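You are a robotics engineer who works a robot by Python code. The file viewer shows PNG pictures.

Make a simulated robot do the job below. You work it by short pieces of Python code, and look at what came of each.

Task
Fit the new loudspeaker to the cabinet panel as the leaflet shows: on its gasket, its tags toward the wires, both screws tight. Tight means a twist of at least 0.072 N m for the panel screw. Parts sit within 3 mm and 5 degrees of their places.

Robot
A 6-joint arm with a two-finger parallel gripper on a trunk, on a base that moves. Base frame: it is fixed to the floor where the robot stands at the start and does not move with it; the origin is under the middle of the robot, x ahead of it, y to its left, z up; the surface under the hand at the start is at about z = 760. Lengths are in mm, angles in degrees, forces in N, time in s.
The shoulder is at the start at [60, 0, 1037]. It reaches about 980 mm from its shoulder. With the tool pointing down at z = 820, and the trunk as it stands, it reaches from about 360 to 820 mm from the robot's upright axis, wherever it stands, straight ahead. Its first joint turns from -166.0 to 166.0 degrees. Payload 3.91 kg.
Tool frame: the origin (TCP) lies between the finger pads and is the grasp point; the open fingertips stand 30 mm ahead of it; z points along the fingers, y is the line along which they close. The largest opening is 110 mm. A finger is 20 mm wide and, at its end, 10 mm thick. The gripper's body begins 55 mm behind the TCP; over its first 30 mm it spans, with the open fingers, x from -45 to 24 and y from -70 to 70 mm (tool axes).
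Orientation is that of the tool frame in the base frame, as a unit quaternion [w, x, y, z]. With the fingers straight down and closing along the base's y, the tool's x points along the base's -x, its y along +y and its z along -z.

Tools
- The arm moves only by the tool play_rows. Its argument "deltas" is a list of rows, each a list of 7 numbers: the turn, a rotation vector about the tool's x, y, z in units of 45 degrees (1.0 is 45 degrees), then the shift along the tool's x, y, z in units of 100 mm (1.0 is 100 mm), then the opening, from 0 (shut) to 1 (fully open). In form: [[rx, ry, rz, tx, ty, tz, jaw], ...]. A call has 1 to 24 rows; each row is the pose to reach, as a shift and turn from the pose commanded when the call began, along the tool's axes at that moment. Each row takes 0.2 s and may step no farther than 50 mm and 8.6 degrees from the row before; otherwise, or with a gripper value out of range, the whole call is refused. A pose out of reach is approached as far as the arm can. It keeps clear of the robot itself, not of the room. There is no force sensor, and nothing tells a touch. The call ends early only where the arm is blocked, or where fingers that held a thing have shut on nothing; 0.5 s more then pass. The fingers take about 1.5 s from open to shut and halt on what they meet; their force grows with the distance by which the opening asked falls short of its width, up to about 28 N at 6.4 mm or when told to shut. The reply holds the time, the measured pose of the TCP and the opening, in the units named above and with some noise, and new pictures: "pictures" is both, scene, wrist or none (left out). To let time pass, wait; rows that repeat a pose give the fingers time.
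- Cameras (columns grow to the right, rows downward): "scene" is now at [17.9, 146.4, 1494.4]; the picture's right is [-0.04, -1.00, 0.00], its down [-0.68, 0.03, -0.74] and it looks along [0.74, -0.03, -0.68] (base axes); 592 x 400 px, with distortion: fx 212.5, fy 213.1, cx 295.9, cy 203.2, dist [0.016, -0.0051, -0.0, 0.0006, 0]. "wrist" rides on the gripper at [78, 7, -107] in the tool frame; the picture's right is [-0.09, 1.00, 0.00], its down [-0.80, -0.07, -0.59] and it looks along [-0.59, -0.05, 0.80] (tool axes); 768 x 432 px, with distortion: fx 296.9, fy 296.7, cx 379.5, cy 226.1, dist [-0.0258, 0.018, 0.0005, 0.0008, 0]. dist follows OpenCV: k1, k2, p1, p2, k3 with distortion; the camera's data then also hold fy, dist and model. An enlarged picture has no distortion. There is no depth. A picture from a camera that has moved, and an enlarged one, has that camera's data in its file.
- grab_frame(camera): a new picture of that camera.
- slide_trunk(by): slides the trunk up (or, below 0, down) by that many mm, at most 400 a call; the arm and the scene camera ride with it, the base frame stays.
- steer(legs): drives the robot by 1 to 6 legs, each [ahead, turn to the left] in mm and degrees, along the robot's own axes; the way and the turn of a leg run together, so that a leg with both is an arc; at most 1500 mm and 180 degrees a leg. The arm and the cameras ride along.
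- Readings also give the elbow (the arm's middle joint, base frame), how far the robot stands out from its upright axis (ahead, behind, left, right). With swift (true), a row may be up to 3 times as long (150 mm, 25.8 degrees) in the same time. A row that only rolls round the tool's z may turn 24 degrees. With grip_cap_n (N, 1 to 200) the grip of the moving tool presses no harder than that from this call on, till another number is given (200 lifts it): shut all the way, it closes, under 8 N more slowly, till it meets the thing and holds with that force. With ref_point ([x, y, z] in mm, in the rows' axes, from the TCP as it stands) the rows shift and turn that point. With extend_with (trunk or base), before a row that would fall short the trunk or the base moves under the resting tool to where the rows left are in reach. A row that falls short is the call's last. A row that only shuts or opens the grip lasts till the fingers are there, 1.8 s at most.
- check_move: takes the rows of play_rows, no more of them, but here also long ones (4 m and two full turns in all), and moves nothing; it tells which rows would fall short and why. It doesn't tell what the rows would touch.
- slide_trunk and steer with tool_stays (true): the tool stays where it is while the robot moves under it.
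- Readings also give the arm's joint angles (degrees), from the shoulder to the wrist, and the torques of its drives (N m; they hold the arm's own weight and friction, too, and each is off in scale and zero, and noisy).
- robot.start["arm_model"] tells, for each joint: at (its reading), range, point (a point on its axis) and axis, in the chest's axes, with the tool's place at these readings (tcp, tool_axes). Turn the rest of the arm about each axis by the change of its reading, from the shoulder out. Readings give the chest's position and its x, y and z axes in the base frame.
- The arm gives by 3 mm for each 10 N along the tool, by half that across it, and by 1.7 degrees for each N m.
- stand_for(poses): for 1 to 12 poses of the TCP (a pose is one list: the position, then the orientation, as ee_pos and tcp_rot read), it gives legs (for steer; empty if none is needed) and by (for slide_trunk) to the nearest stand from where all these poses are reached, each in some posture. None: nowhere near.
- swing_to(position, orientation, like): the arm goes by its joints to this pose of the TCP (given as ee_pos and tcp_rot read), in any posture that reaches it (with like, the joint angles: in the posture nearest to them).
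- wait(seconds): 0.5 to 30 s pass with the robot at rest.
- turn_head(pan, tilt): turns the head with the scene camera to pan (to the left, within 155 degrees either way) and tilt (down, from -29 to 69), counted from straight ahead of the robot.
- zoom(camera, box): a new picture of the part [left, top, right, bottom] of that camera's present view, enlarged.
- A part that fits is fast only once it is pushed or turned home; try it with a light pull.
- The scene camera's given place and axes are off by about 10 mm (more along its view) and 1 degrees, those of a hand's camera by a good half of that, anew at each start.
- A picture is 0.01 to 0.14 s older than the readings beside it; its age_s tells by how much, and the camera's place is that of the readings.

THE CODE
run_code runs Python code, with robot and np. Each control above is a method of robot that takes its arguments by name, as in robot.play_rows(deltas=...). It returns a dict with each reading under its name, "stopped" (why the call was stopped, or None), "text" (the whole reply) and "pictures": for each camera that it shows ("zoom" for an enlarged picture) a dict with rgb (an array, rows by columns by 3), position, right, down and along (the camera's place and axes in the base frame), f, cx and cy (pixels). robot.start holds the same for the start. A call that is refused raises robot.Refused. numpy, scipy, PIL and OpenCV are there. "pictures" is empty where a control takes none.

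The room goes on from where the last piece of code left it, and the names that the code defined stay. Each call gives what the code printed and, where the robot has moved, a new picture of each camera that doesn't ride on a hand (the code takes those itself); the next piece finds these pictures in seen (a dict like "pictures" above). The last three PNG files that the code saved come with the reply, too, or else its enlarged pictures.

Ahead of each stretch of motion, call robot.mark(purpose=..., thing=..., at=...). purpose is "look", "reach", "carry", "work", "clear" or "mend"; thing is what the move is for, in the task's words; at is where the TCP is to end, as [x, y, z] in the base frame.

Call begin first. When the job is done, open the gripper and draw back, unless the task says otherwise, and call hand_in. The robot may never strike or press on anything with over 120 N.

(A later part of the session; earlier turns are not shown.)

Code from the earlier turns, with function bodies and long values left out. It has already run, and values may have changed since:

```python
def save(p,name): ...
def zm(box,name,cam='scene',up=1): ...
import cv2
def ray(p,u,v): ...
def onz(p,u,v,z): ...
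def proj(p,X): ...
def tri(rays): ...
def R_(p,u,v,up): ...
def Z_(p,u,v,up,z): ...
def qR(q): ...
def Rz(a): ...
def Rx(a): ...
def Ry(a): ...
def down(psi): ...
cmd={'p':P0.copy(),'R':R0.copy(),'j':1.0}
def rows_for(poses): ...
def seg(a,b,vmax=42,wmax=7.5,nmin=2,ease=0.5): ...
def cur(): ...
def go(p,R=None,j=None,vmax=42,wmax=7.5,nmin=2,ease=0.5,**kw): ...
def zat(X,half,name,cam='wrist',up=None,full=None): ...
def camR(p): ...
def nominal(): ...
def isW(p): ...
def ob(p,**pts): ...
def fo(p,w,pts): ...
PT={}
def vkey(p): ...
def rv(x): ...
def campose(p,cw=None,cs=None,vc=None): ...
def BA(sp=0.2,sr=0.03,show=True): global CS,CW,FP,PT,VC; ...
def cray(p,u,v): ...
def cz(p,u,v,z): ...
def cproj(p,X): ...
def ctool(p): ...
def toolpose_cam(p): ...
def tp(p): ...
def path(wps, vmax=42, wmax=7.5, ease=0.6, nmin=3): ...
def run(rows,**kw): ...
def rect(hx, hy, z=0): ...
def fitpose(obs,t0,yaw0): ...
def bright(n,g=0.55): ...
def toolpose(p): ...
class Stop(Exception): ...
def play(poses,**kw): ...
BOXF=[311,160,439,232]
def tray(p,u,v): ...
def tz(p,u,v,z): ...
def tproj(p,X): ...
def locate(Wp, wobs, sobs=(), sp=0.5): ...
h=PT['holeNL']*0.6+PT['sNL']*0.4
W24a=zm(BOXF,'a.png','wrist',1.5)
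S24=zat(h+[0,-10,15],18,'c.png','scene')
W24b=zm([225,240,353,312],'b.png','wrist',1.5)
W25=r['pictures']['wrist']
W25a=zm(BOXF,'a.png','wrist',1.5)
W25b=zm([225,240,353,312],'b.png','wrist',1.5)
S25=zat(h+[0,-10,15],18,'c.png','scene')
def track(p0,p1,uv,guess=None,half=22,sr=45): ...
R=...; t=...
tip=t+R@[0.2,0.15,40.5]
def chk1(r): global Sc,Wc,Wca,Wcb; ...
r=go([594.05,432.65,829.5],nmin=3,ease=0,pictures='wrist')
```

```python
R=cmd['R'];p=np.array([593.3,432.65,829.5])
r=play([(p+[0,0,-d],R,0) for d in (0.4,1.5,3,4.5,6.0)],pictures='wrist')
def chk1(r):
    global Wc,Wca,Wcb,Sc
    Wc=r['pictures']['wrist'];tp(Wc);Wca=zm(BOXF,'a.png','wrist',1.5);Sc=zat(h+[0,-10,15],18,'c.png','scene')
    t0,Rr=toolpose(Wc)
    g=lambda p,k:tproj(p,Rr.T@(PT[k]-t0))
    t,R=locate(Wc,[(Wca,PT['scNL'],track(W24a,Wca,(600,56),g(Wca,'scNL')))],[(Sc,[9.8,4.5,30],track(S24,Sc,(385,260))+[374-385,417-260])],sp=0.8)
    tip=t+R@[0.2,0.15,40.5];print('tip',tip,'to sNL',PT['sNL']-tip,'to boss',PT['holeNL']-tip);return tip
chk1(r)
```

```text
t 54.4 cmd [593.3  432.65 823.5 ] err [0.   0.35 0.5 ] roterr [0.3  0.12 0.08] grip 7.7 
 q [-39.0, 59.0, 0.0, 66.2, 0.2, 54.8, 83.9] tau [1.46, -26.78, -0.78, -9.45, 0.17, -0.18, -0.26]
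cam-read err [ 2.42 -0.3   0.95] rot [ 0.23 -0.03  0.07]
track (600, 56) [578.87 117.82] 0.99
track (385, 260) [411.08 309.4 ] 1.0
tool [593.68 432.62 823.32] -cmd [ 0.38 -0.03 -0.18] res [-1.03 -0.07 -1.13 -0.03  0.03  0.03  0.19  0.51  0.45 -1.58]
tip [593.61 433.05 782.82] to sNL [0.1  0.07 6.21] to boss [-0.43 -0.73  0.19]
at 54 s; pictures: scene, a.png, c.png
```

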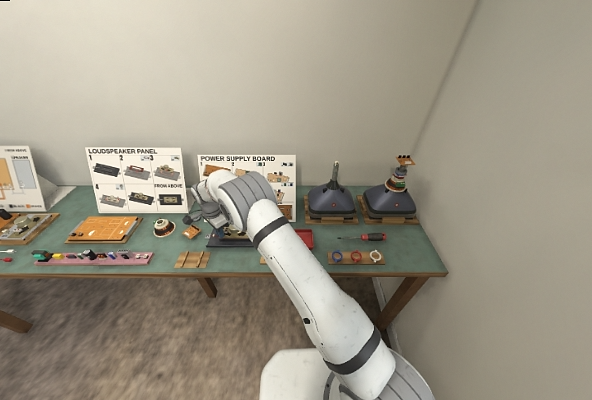

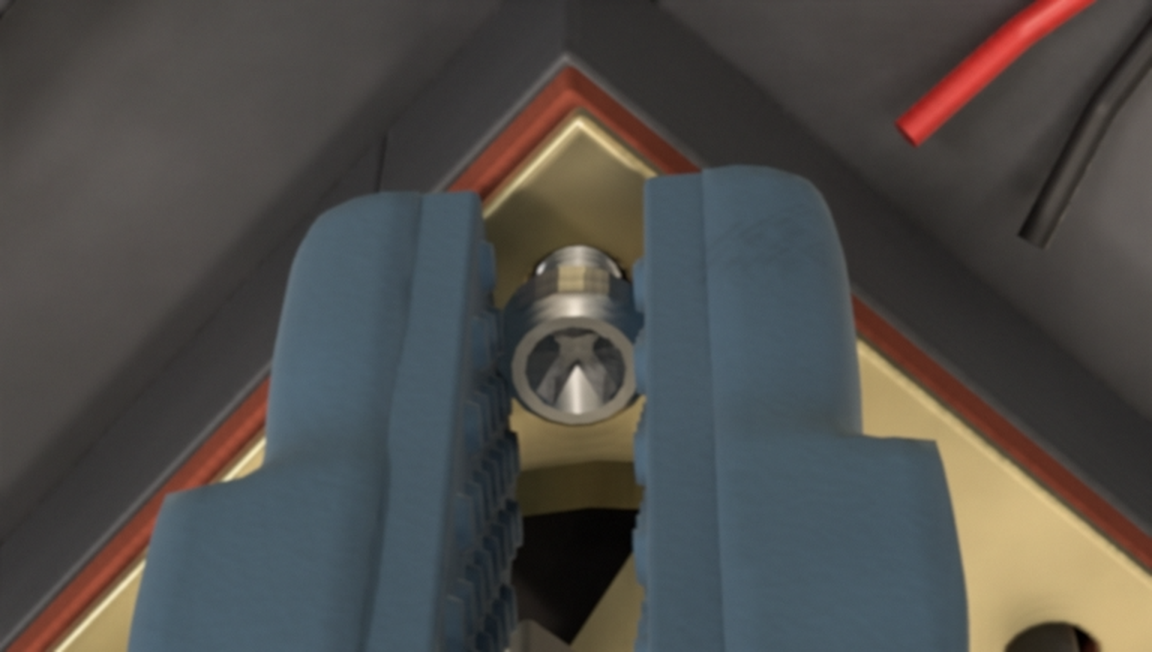

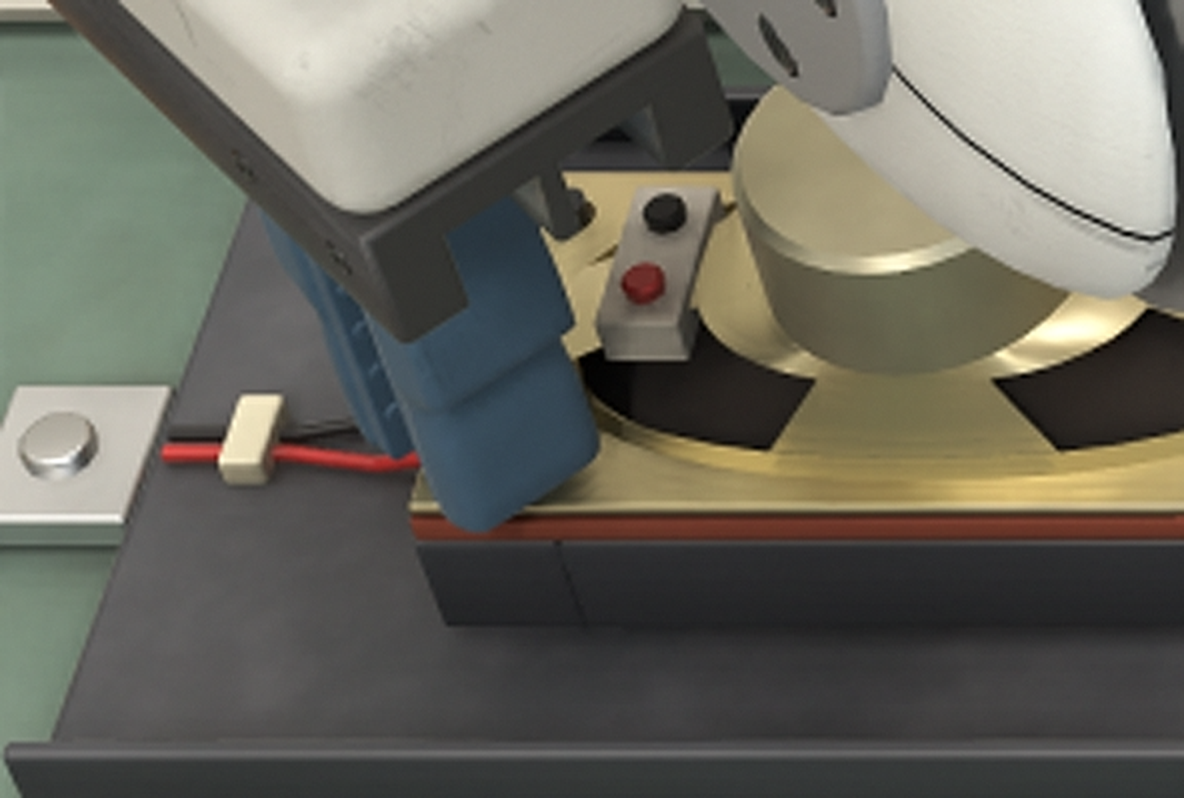

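```python
robot.mark(purpose='work',thing='first screw',at=[593.2,432,822])
R=cmd['R'];p=cmd['p']+[-0.45,-0.8,0]
r=play([(p+[0,0,0.3],R,0),(p,R,0),(p+[0,0,-0.6],R,0),(p+[0,0,-1.2],R,0)],pictures='wrist');chk1(r)
```

```text
t 55.7 cmd [592.85 431.85 822.3 ] err [0.95 1.05 0.9 ] roterr [0.19 0.17 0.08] grip 7.7 
 q [-39.0, 59.0, 0.0, 66.3, 0.2, 54.6, 83.9] tau [1.73, -30.26, -1.05, -10.55, 0.18, -0.27, -0.26]
cam-read err [-0.25 -1.78  0.42] rot [ 0.11  0.15 -0.  ]
track (600, 56) [590.07 120.66] 0.99
track (385, 260) [422.76 317.99] 1.0
tool [593.63 431.71 821.6 ] -cmd [ 0.78 -0.14 -0.7 ] res [ 0.54  0.29 -1.7  -0.01 -0.05 -0.01  0.52  0.56  0.17 -1.85]
tip [593.49 432.07 781.1 ] to sNL [0.22 1.06 7.93] to boss [-0.3   0.25  1.91]
at 56 s; pictures: scene, a.png, c.png
```

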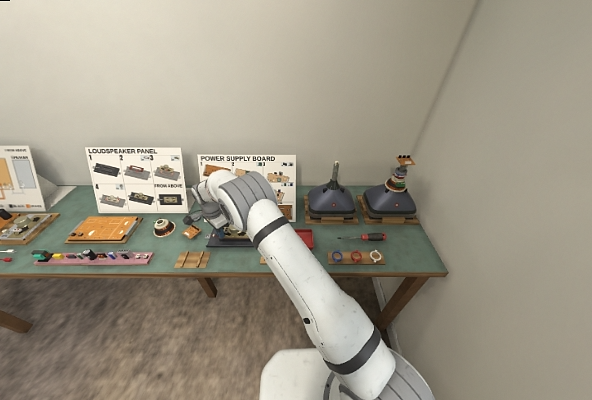

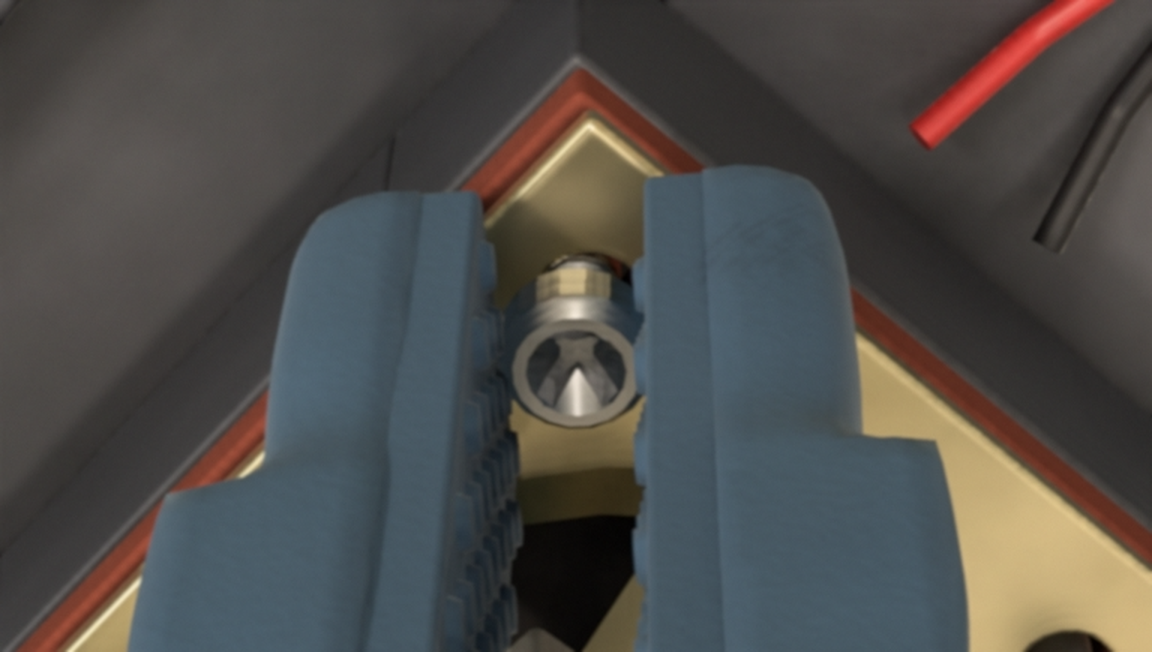

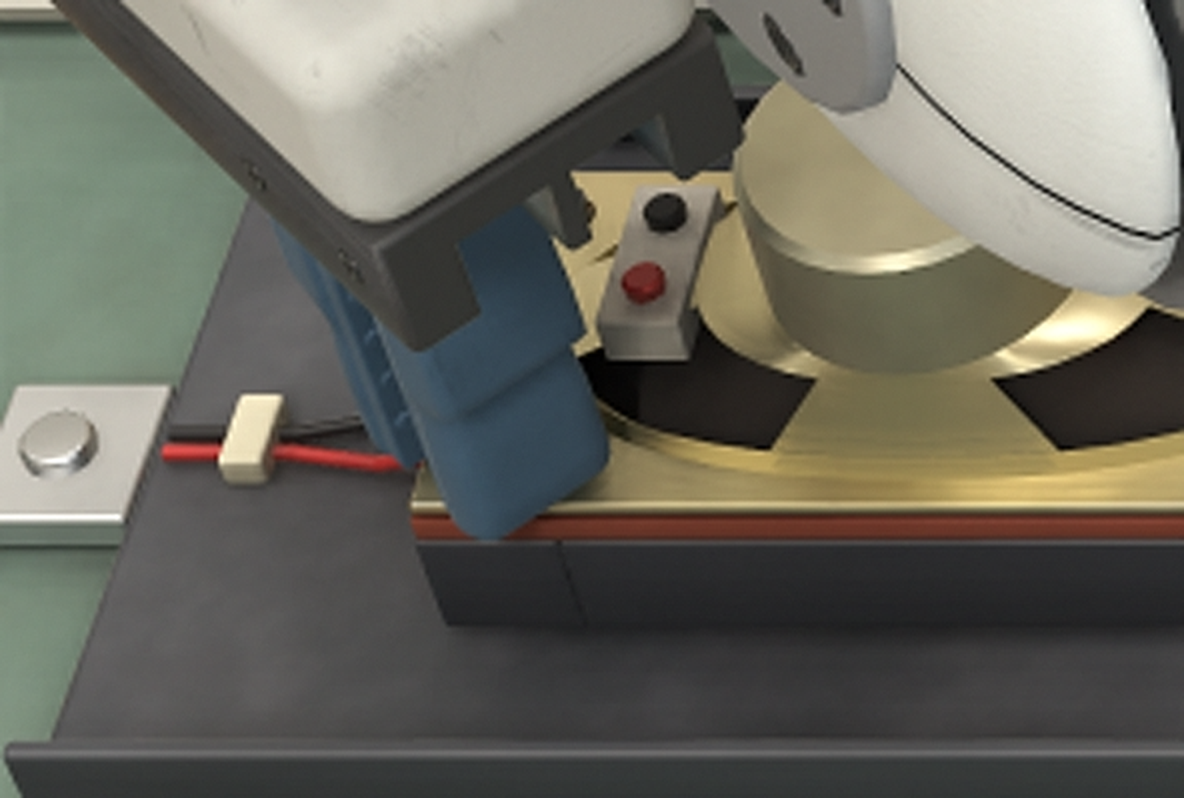

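```python
p=cmd['p']+[0.1,0.1,0]
r=play([(p+[0,0,-0.8],down(-48),0),(p+[0,0,-1.4],down(-55),0),(p+[0,0,-1.7],down(-62),0)],pictures='wrist')
Wc=r['pictures']['wrist'];tp(Wc);Wca=zm(BOXF,'a.png','wrist',1.5);Sc=zat(h+[0,-10,15],18,'c.png','scene')
```

```text
t 56.7 cmd [592.95 431.95 820.6 ] err [0.75 0.95 2.5 ] roterr [ 0.06  0.1  -0.1 ] grip 7.7 
 q [-39.0, 59.2, 0.0, 66.1, 0.2, 54.8, 100.9] tau [0.42, -27.88, -0.85, -10.19, 0.49, -0.66, -0.3]
cam-read err [ 0.57 -1.63  1.82] rot [ 0.11  0.19 -0.15]
at 57 s; pictures: scene, a.png, c.png
```

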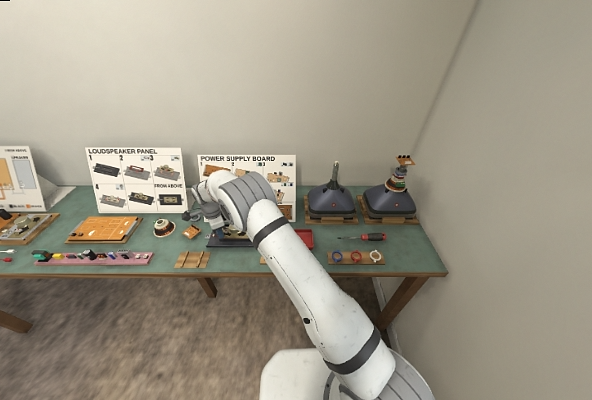

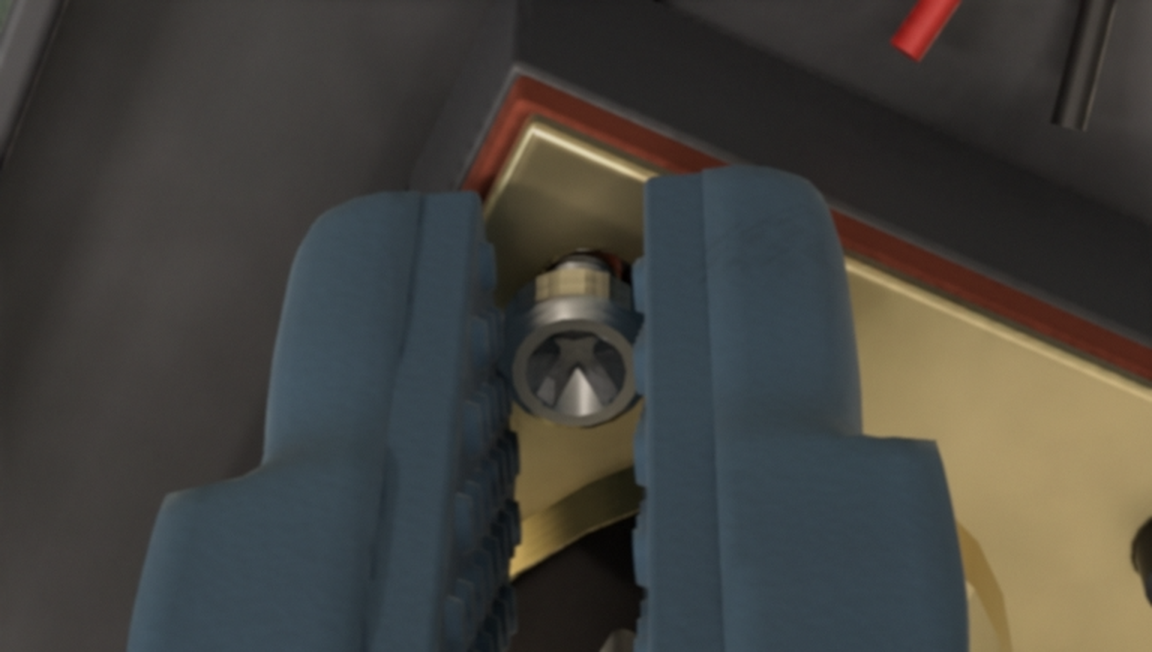

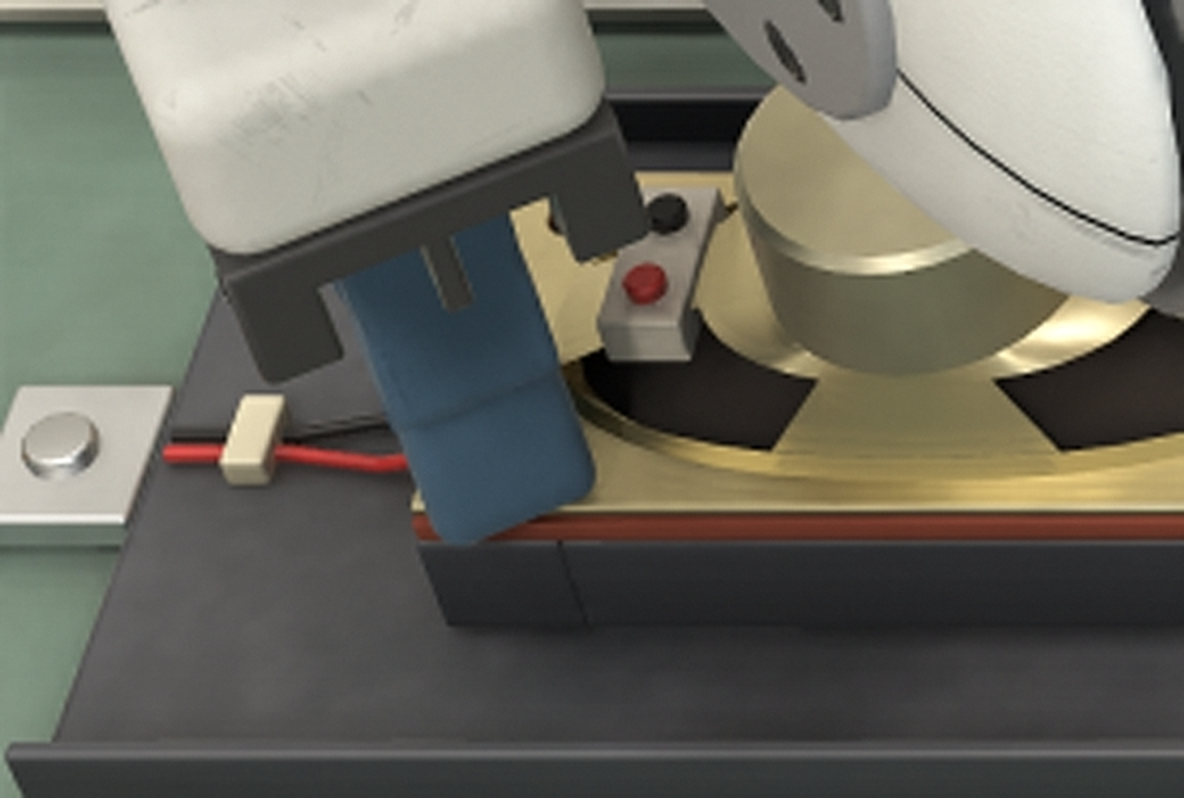

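```python
robot.mark(purpose='clear',thing='first screw',at=[592,431,845])
p=cmd['p']+[0.3,0,1.2];R=cmd['R']
r=play([(p,R,0),(p,R,0.135),(p+[0,0,5],R,0.135),(p+[0,0,14],R,0.135),(p+[-1,-1,24],R,0.135)],pictures='wrist')
W26=r['pictures']['wrist'];tp(W26);W26a=zat(h+[0,0,8],64,'a.png');S26=zat(h+[0,-10,15],18,'c.png','scene')
```

```text
t 58.4 cmd [592.25 430.95 845.8 ] err [-0.25  1.15  0.7 ] roterr [ 0.06  0.1  -0.1 ] grip 14.8 
 q [-39.0, 57.0, 0.0, 66.5, 0.2, 56.6, 101.0] tau [1.3, -28.4, -0.83, -10.44, 0.21, -0.07, -0.22]
cam-read err [ 1.07 -0.96  0.09] rot [ 0.03  0.26 -0.12]
at 58 s; pictures: scene, a.png, c.png
```

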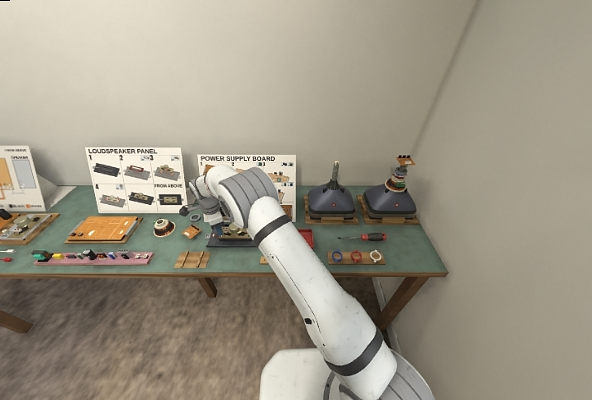

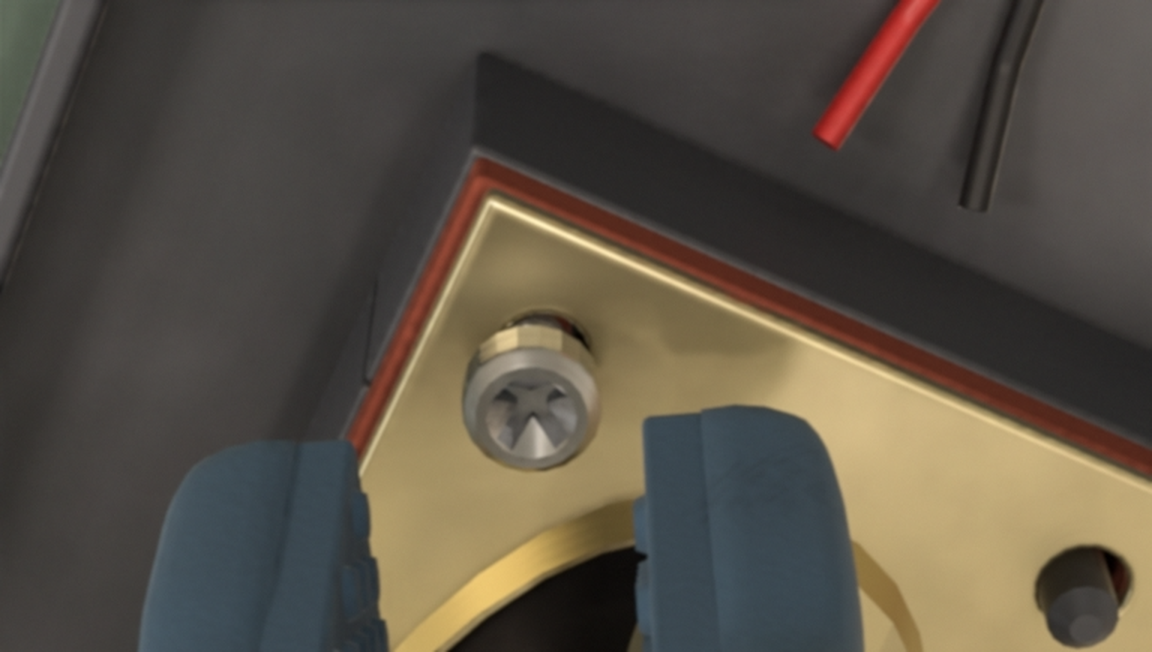

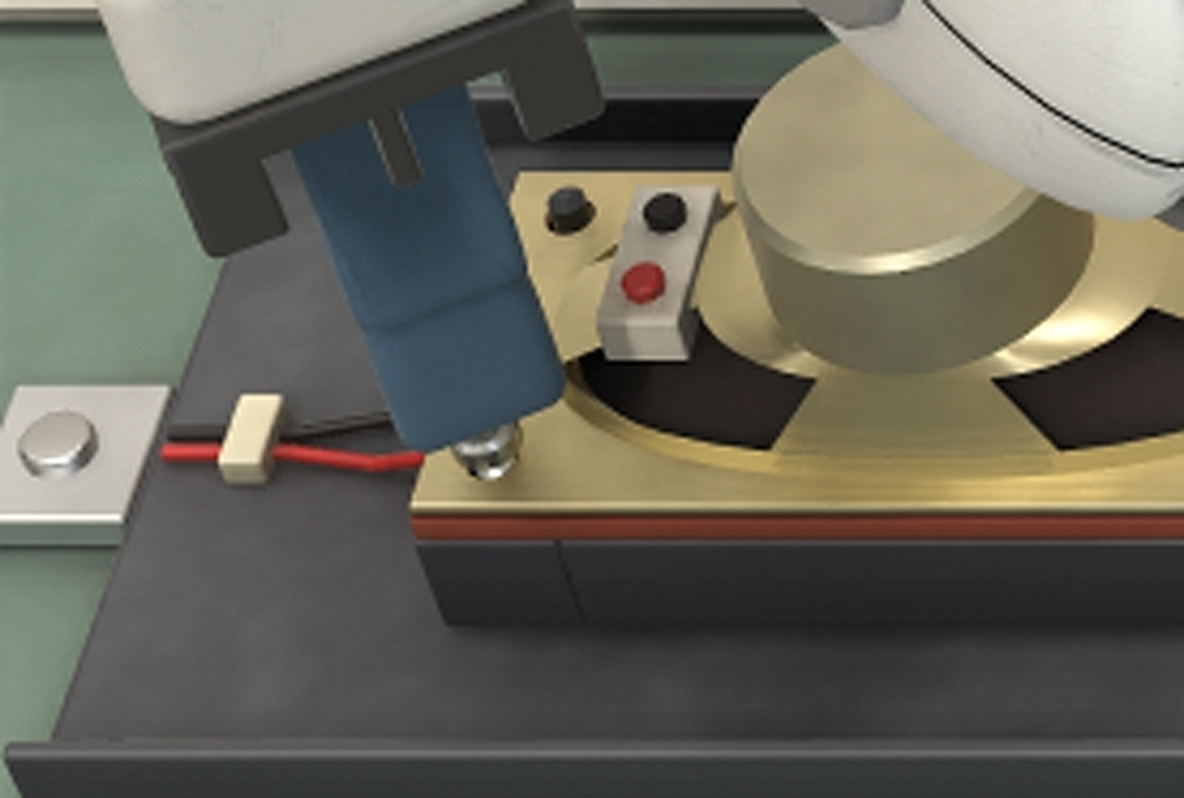

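```python
s=PT['scrR'];print(s)
robot.mark(purpose='reach',thing='second screw',at=[float(s[0]),float(s[1]),800])
r=run(path([([565,400,856],down(-58),0.16),([s[0]+1,s[1]+3,830],down(-45),0.18),([s[0],s[1],812],down(-45),0.18),([s[0]-0.1,s[1]-0.1,800.3],down(-45),0.18)],vmax=36,ease=0.9),pictures='wrist')
W27=r['pictures']['wrist'];tp(W27);W27a=zm(BOXF,'a.png','wrist',1.5);S27=zat(s+[0,10,5],18,'c.png','scene');S27p=zat(h+[0,-10,15],18,'b.png','scene')
```

```text
[487.34 210.96 774.76]
t 62.0 cmd [487.24 210.86 800.3 ] err [-0.04  1.14 -0.3 ] roterr [-0.02  0.26  0.08] grip 17.9 
 q [-26.2, 39.4, 0.0, 115.0, 0.3, 25.8, 70.8] tau [1.51, -21.42, -0.91, -7.42, 0.19, -0.2, -0.28]
cam-read err [ 1.68 -2.02  0.6 ] rot [-0.03  0.23  0.15]
at 62 s; pictures: scene, a.png, c.png, b.png
```

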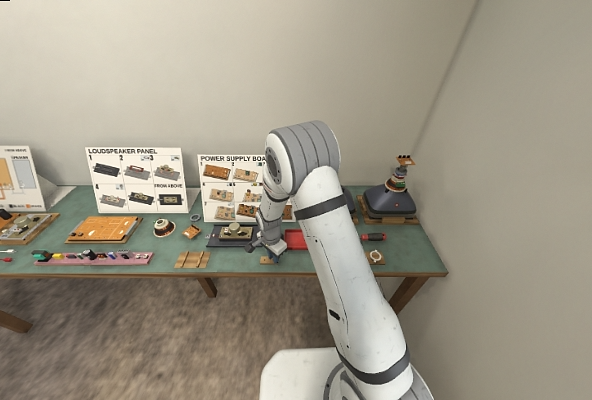

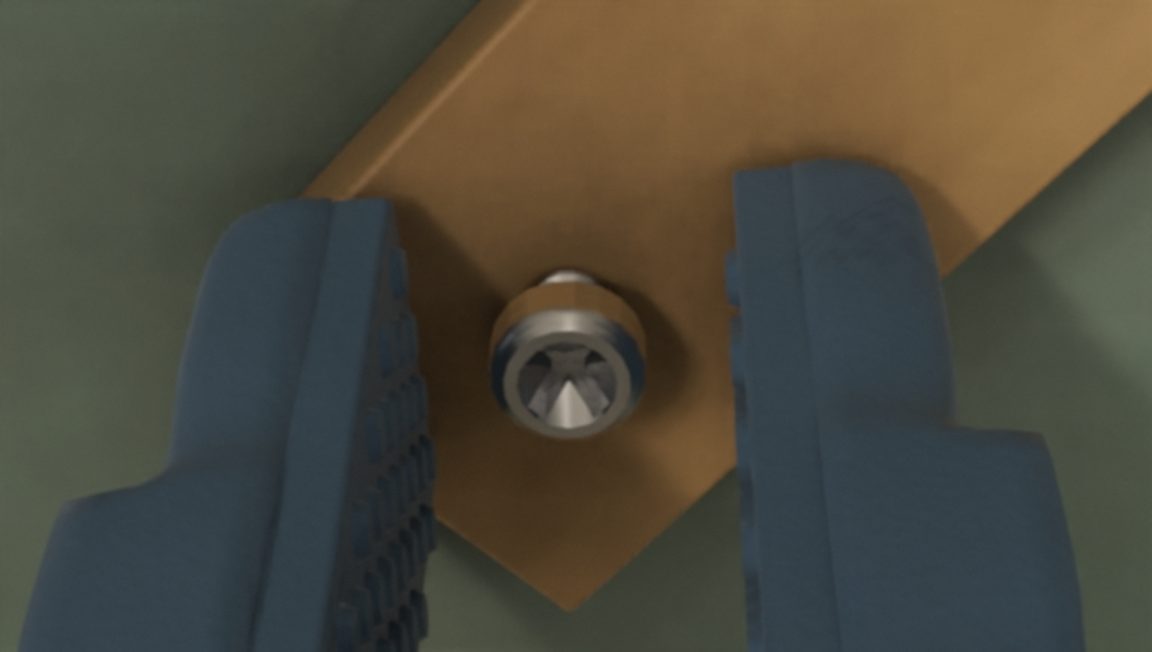

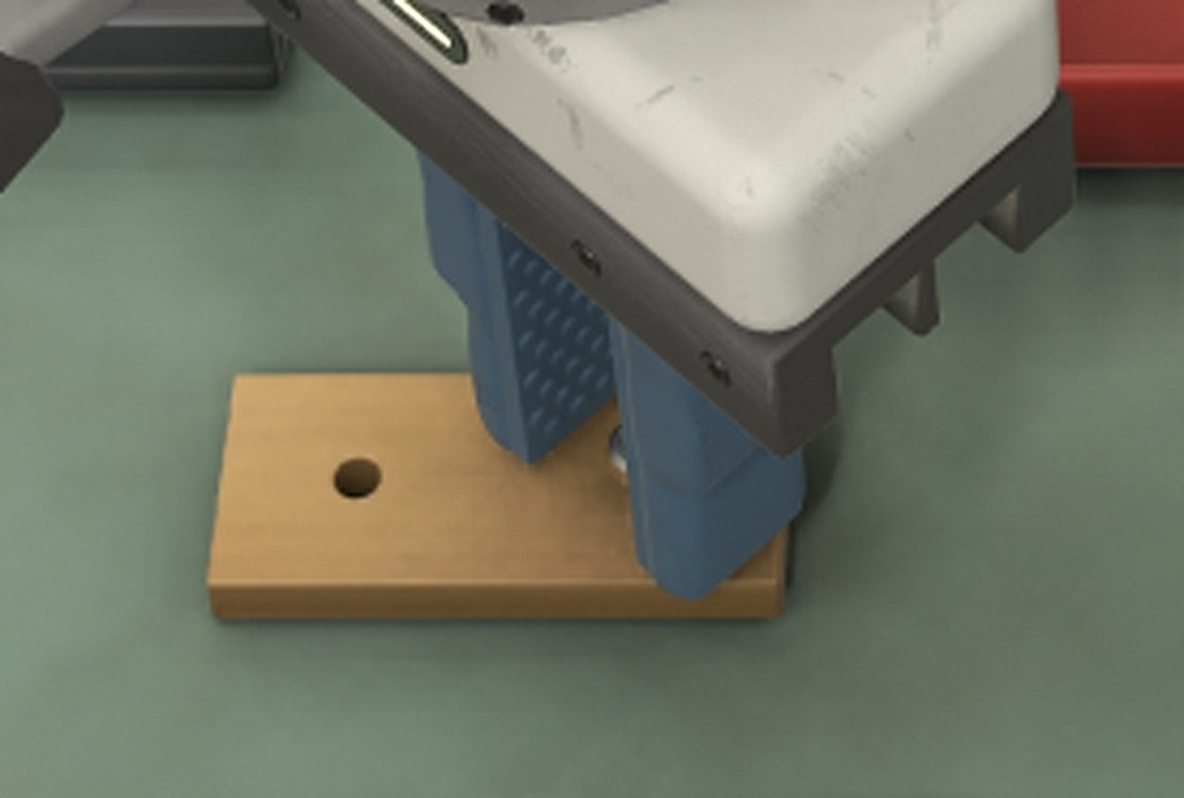

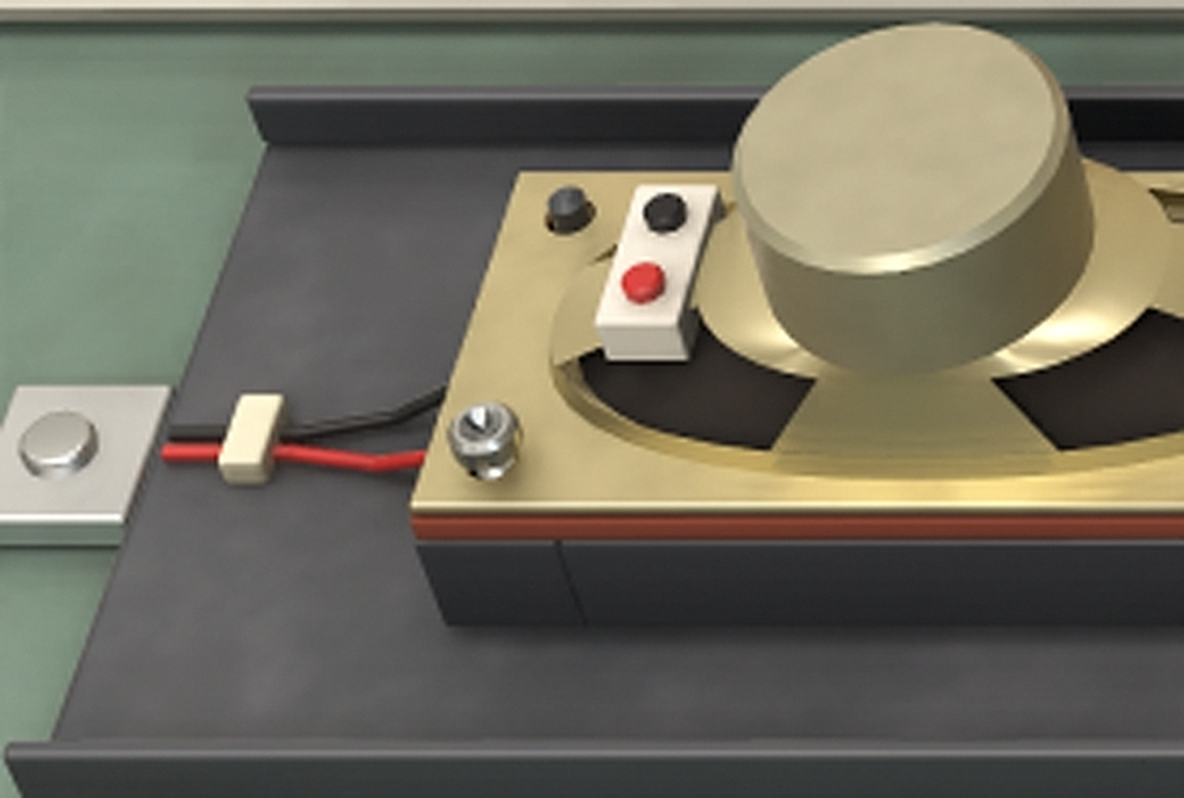

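```python
print('head1',tri([cray(W26a,532,418),cray(S27p,482,426)]),cz(S27p,482,426,796.1))
t,R=locate(W27,[(W27a,PT['scrR'],(567,385)),(W27a,PT['blkFR'],(569,613))],[(S27,[9.8,9.6,30],(530,465))],sp=0.8);hs=R.T@(PT['scrR']-t);print(hs)
p=cmd['p']+cmd['R']@[0.5*hs[0],0.7*hs[1],np.clip(hs[2]-25.6,-.5,1.5)];R=cmd['R']
r=play([(p,R,0.13),(p,R,0),(p,R,0)])
h2=PT['holeFR']*0.7+PT['sFR']*0.3;print(h2)
robot.mark(purpose='carry',thing='second screw',at=[float(h2[0]),float(h2[1]),822])
if 6<r['grip_width']<9.5:
    rows=[(p+[0,0,d],R,0) for d in (2,7,15)]
    sv=cmd['p'].copy();cmd['p']=p+[0,0,15];rows+=path([([500,220,842],R,0),([h2[0]-8,h2[1]-6,852],R,0),([h2[0],h2[1],840],R,0),([h2[0],h2[1],834],R,0)],vmax=32,ease=0.7)+[([h2[0],h2[1],833],R,0)];cmd['p']=sv
    r=run(rows,pictures='wrist')
    W28=r['pictures']['wrist'];tp(W28);save(W28,'w.png');W28a=zm(BOXF,'a.png','wrist',1.5);S28=zat(h2+[0,10,15],18,'c.png','scene')
```

```text
head1 (array([592.94, 431.99, 797.06]), [0.27, 0.27]) [593.44 432.48 796.1 ]
tool [487.63 211.67 799.75] -cmd [ 0.39  0.81 -0.55] res [-0.54  1.56 -0.87  0.17  0.    0.15 -0.78 -0.12  0.83 -0.32  0.01  0.41]
[-0.37 -0.63 25.  ]
t 63.0 cmd [487.06 210.42 800.8 ] err [ 0.64 -0.22  0.5 ] roterr [ 0.11 -0.04  0.08] grip 7.8 
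 q [-26.2, 39.3, 0.0, 115.2, 0.1, 25.5, 70.9] tau [1.85, -20.38, -0.94, -6.93, 0.12, -0.22, -0.23]
[631.72 317.51 784.8 ]
t 66.9 cmd [631.72 317.51 833.  ] err [-0.52 -0.01  0.2 ] roterr [ 0.11 -0.04  0.08] grip 7.8 
 q [-29.1, 53.5, 0.0, 76.0, 0.0, 50.4, 73.9] tau [1.61, -27.7, -0.92, -9.82, 0.22, -0.12, -0.27]
cam-read err [ 0.47 -1.05  0.15] rot [0.01 0.   0.2 ]
at 67 s; pictures: scene, w.png, a.png, c.png
```

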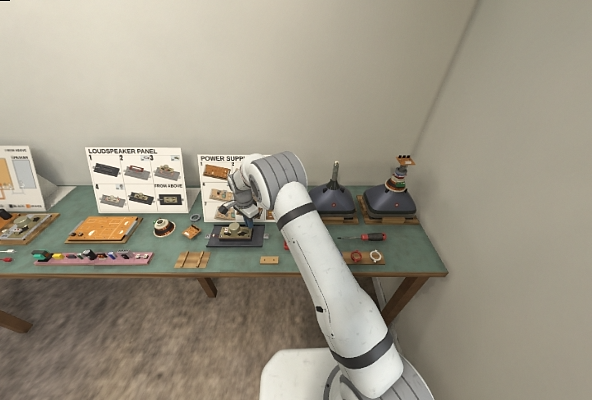

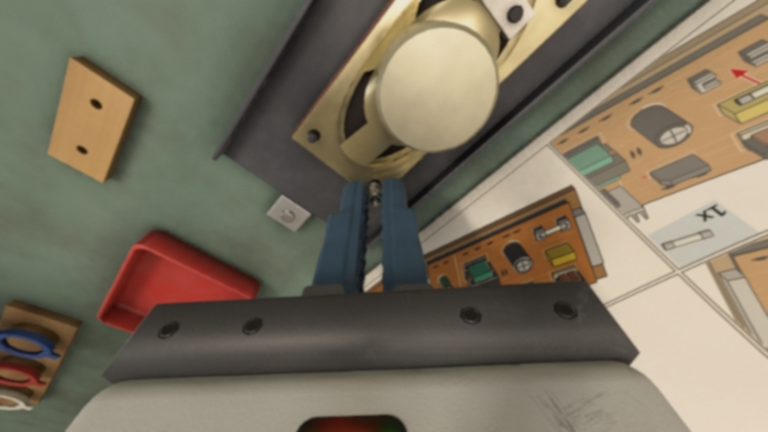

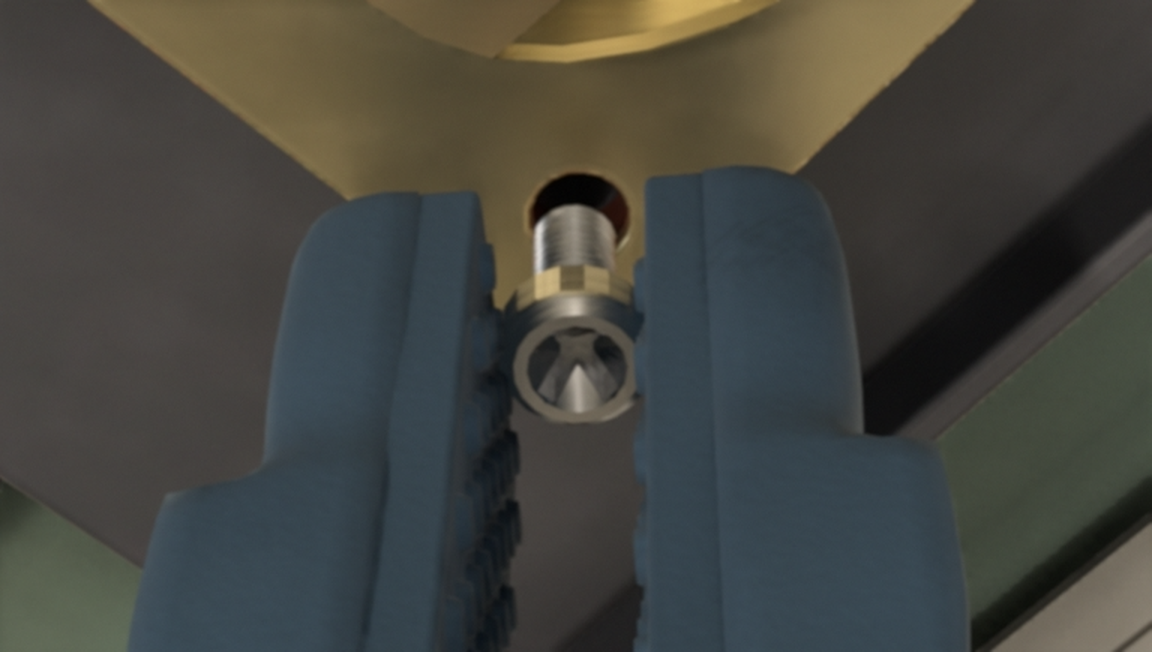

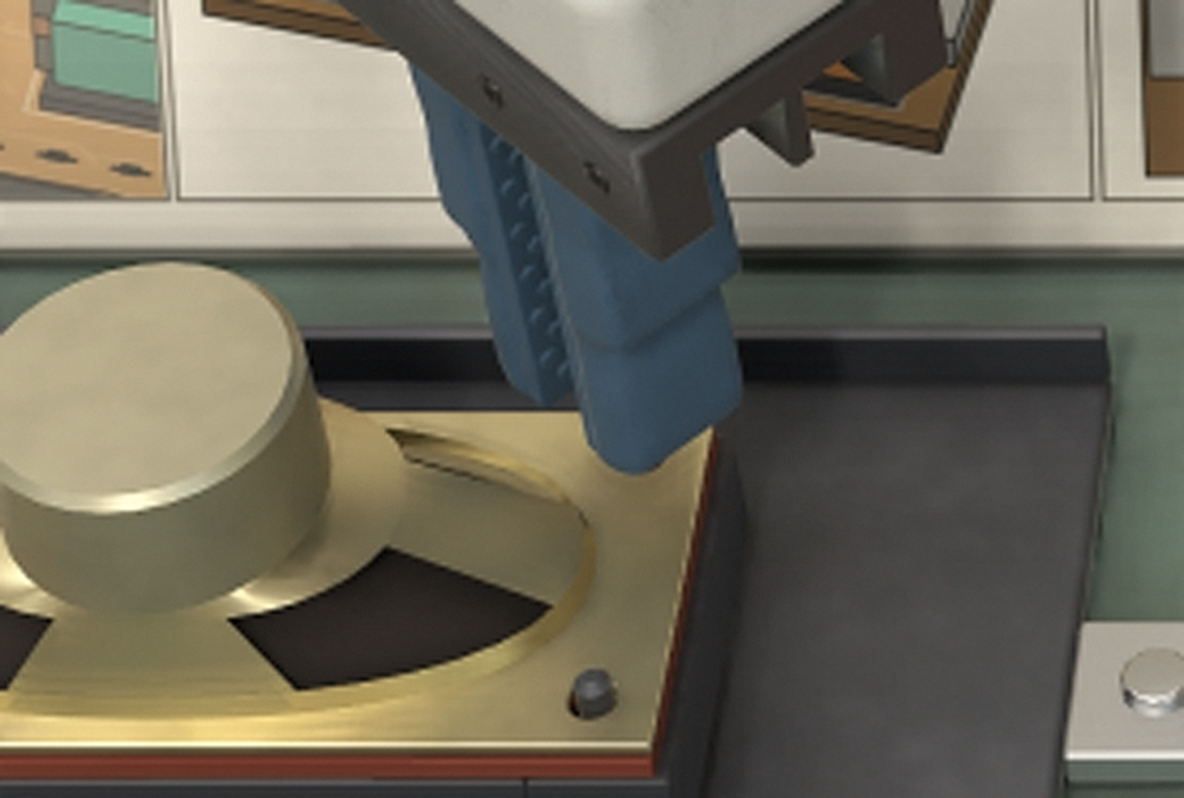

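```python
t,R=locate(W28,[(W28a,PT['sFR'],(578,216))],[(S28,[9.8,4.5,30],(542,406))],sp=0.8)
tip=t+R@[0.3,-0.15,40.5];print('tip',tip,'to flange',PT['sFR']-tip,'to boss',PT['holeFR']-tip)
d=h2-tip
if np.linalg.norm(d[:2])<0.9:
    p=cmd['p']+[0.6*d[0],0.6*d[1],0];R=cmd['R']
    r=play([(p+[0,0,-x],R,0) for x in (1,2.5,4,5.5,7,8.5,10,11)],pictures='wrist')
    W29=r['pictures']['wrist'];tp(W29);W29a=zm(BOXF,'a.png','wrist',1.5);S29=zat(h2+[0,10,15],18,'c.png','scene')
```

```text
tool [631.63 318.1  834.11] -cmd [-0.09  0.59  1.11] res [-0.08  1.4   1.16  0.03 -0.01 -0.01 -0.11  0.28  1.02 -0.09]
tip [631.33 318.25 793.61] to flange [ 0.46 -0.61 -4.57] to boss [  0.37  -0.8  -10.62]
t 68.7 cmd [631.96 317.06 822.  ] err [-0.66 -0.86  1.1 ] roterr [0.   0.   0.08] grip 7.9 
 q [-29.0, 54.4, 0.0, 76.1, -0.1, 49.5, 74.0] tau [0.18, -29.04, -0.96, -10.36, 0.35, -0.47, -0.2]
cam-read err [ 0.64 -1.43  1.02] rot [-0.01  0.06  0.21]
at 69 s; pictures: scene, a.png, c.png
```

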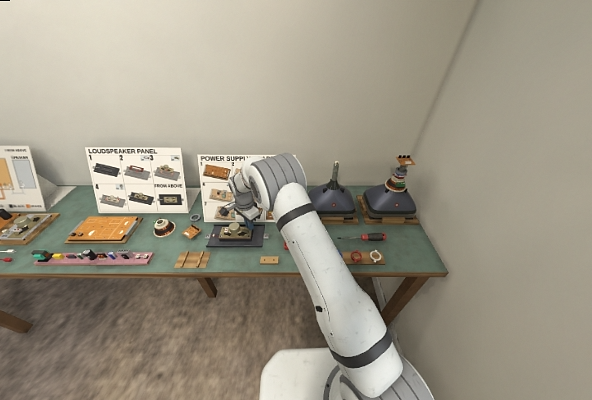

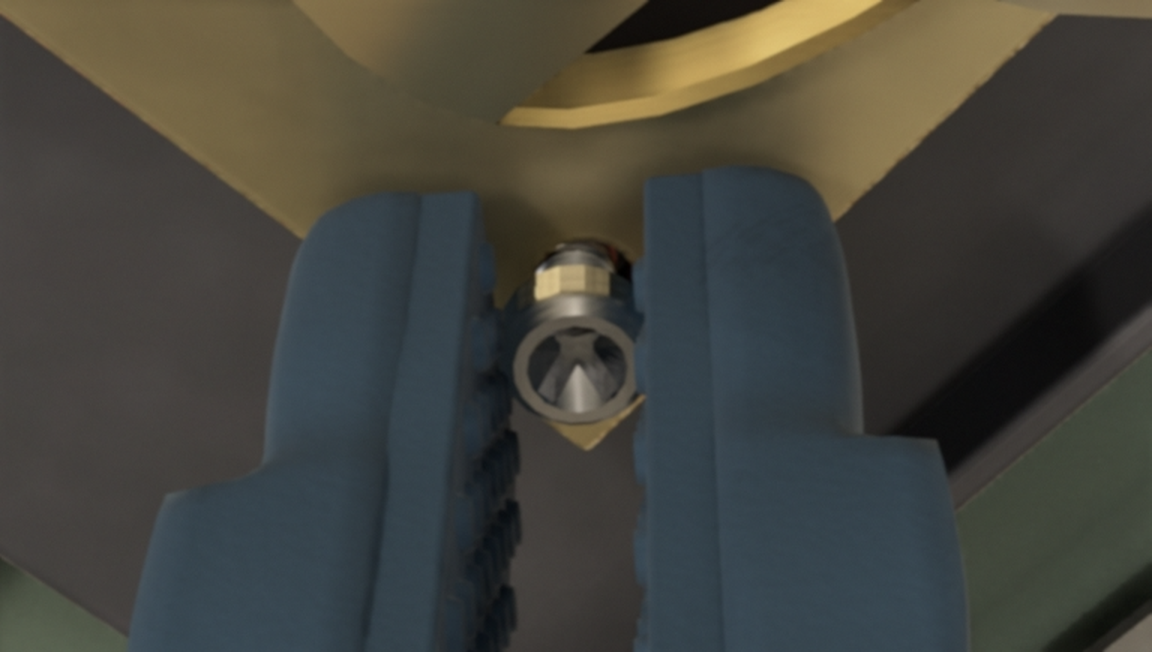

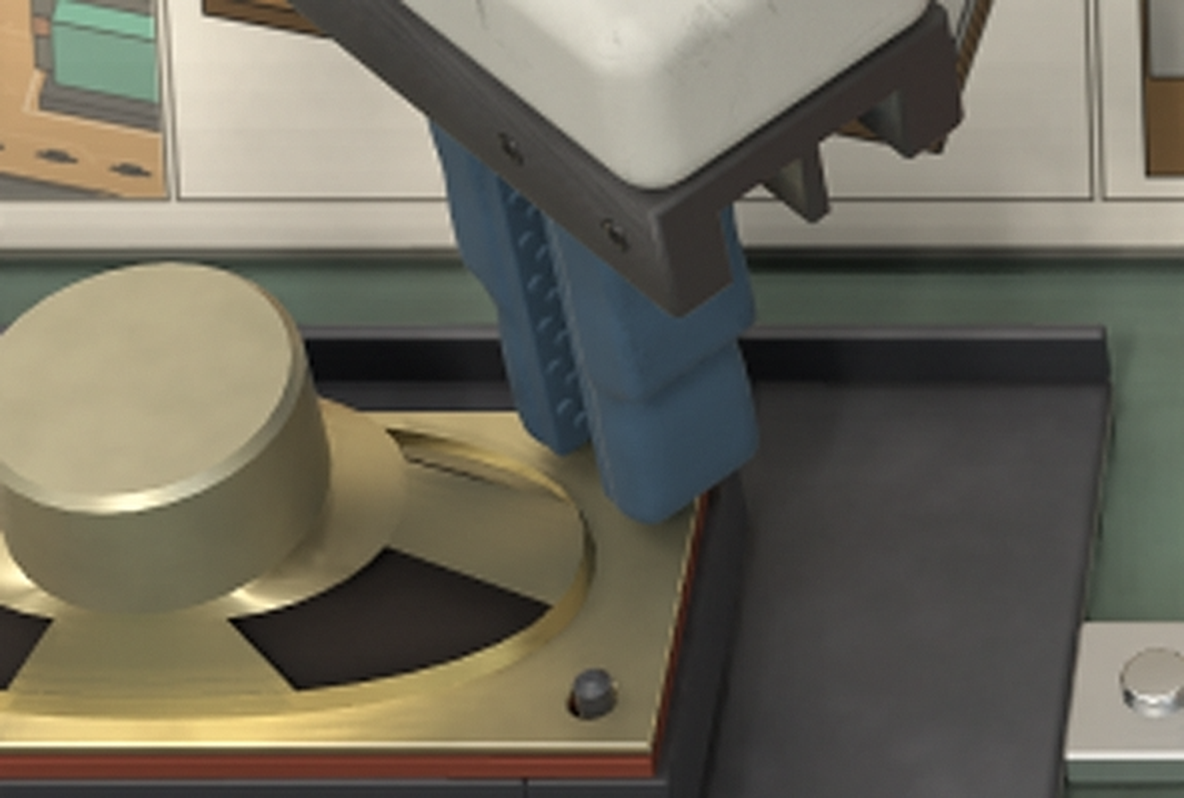

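```python
t,R=locate(W29,[(W29a,PT['scFR'],(587,451))],[(S29,[9.8,4.5,30],(562,457))],sp=0.8)
tip=t+R@[0.3,-0.15,40.5];print('tip',tip,'to boss',PT['holeFR']-tip)
robot.mark(purpose='work',thing='second screw',at=[float(h2[0]),float(h2[1]),822])
p=cmd['p']+[-0.1,0.3,0]
r=play([(p+[0,0,-0.7],down(-48),0),(p+[0,0,-1.3],down(-55),0),(p+[0,0,-1.6],down(-62),0)],pictures='wrist')
W30=r['pictures']['wrist'];tp(W30);W30a=zm(BOXF,'a.png','wrist',1.5);S30=zat(h2+[0,10,15],18,'c.png','scene')
```

```text
tool [631.84 317.01 823.38] -cmd [-0.12 -0.05  1.38] res [-0.14  1.37  0.39  0.06  0.   -0.01 -0.01  0.08  0.57 -0.07]
tip [631.5  317.11 782.88] to boss [0.2  0.34 0.11]
t 70.1 cmd [631.86 317.36 820.4 ] err [-0.66 -1.16  2.6 ] roterr [-0.06 -0.1  -0.01] grip 7.8 
 q [-29.0, 54.5, 0.0, 75.9, -0.1, 49.6, 91.1] tau [1.58, -25.85, -0.82, -9.42, 0.2, -0.45, -0.31]
cam-read err [ 0.85 -1.21  2.79] rot [-0.01  0.16 -0.05]
at 70 s; pictures: scene, a.png, c.png
```

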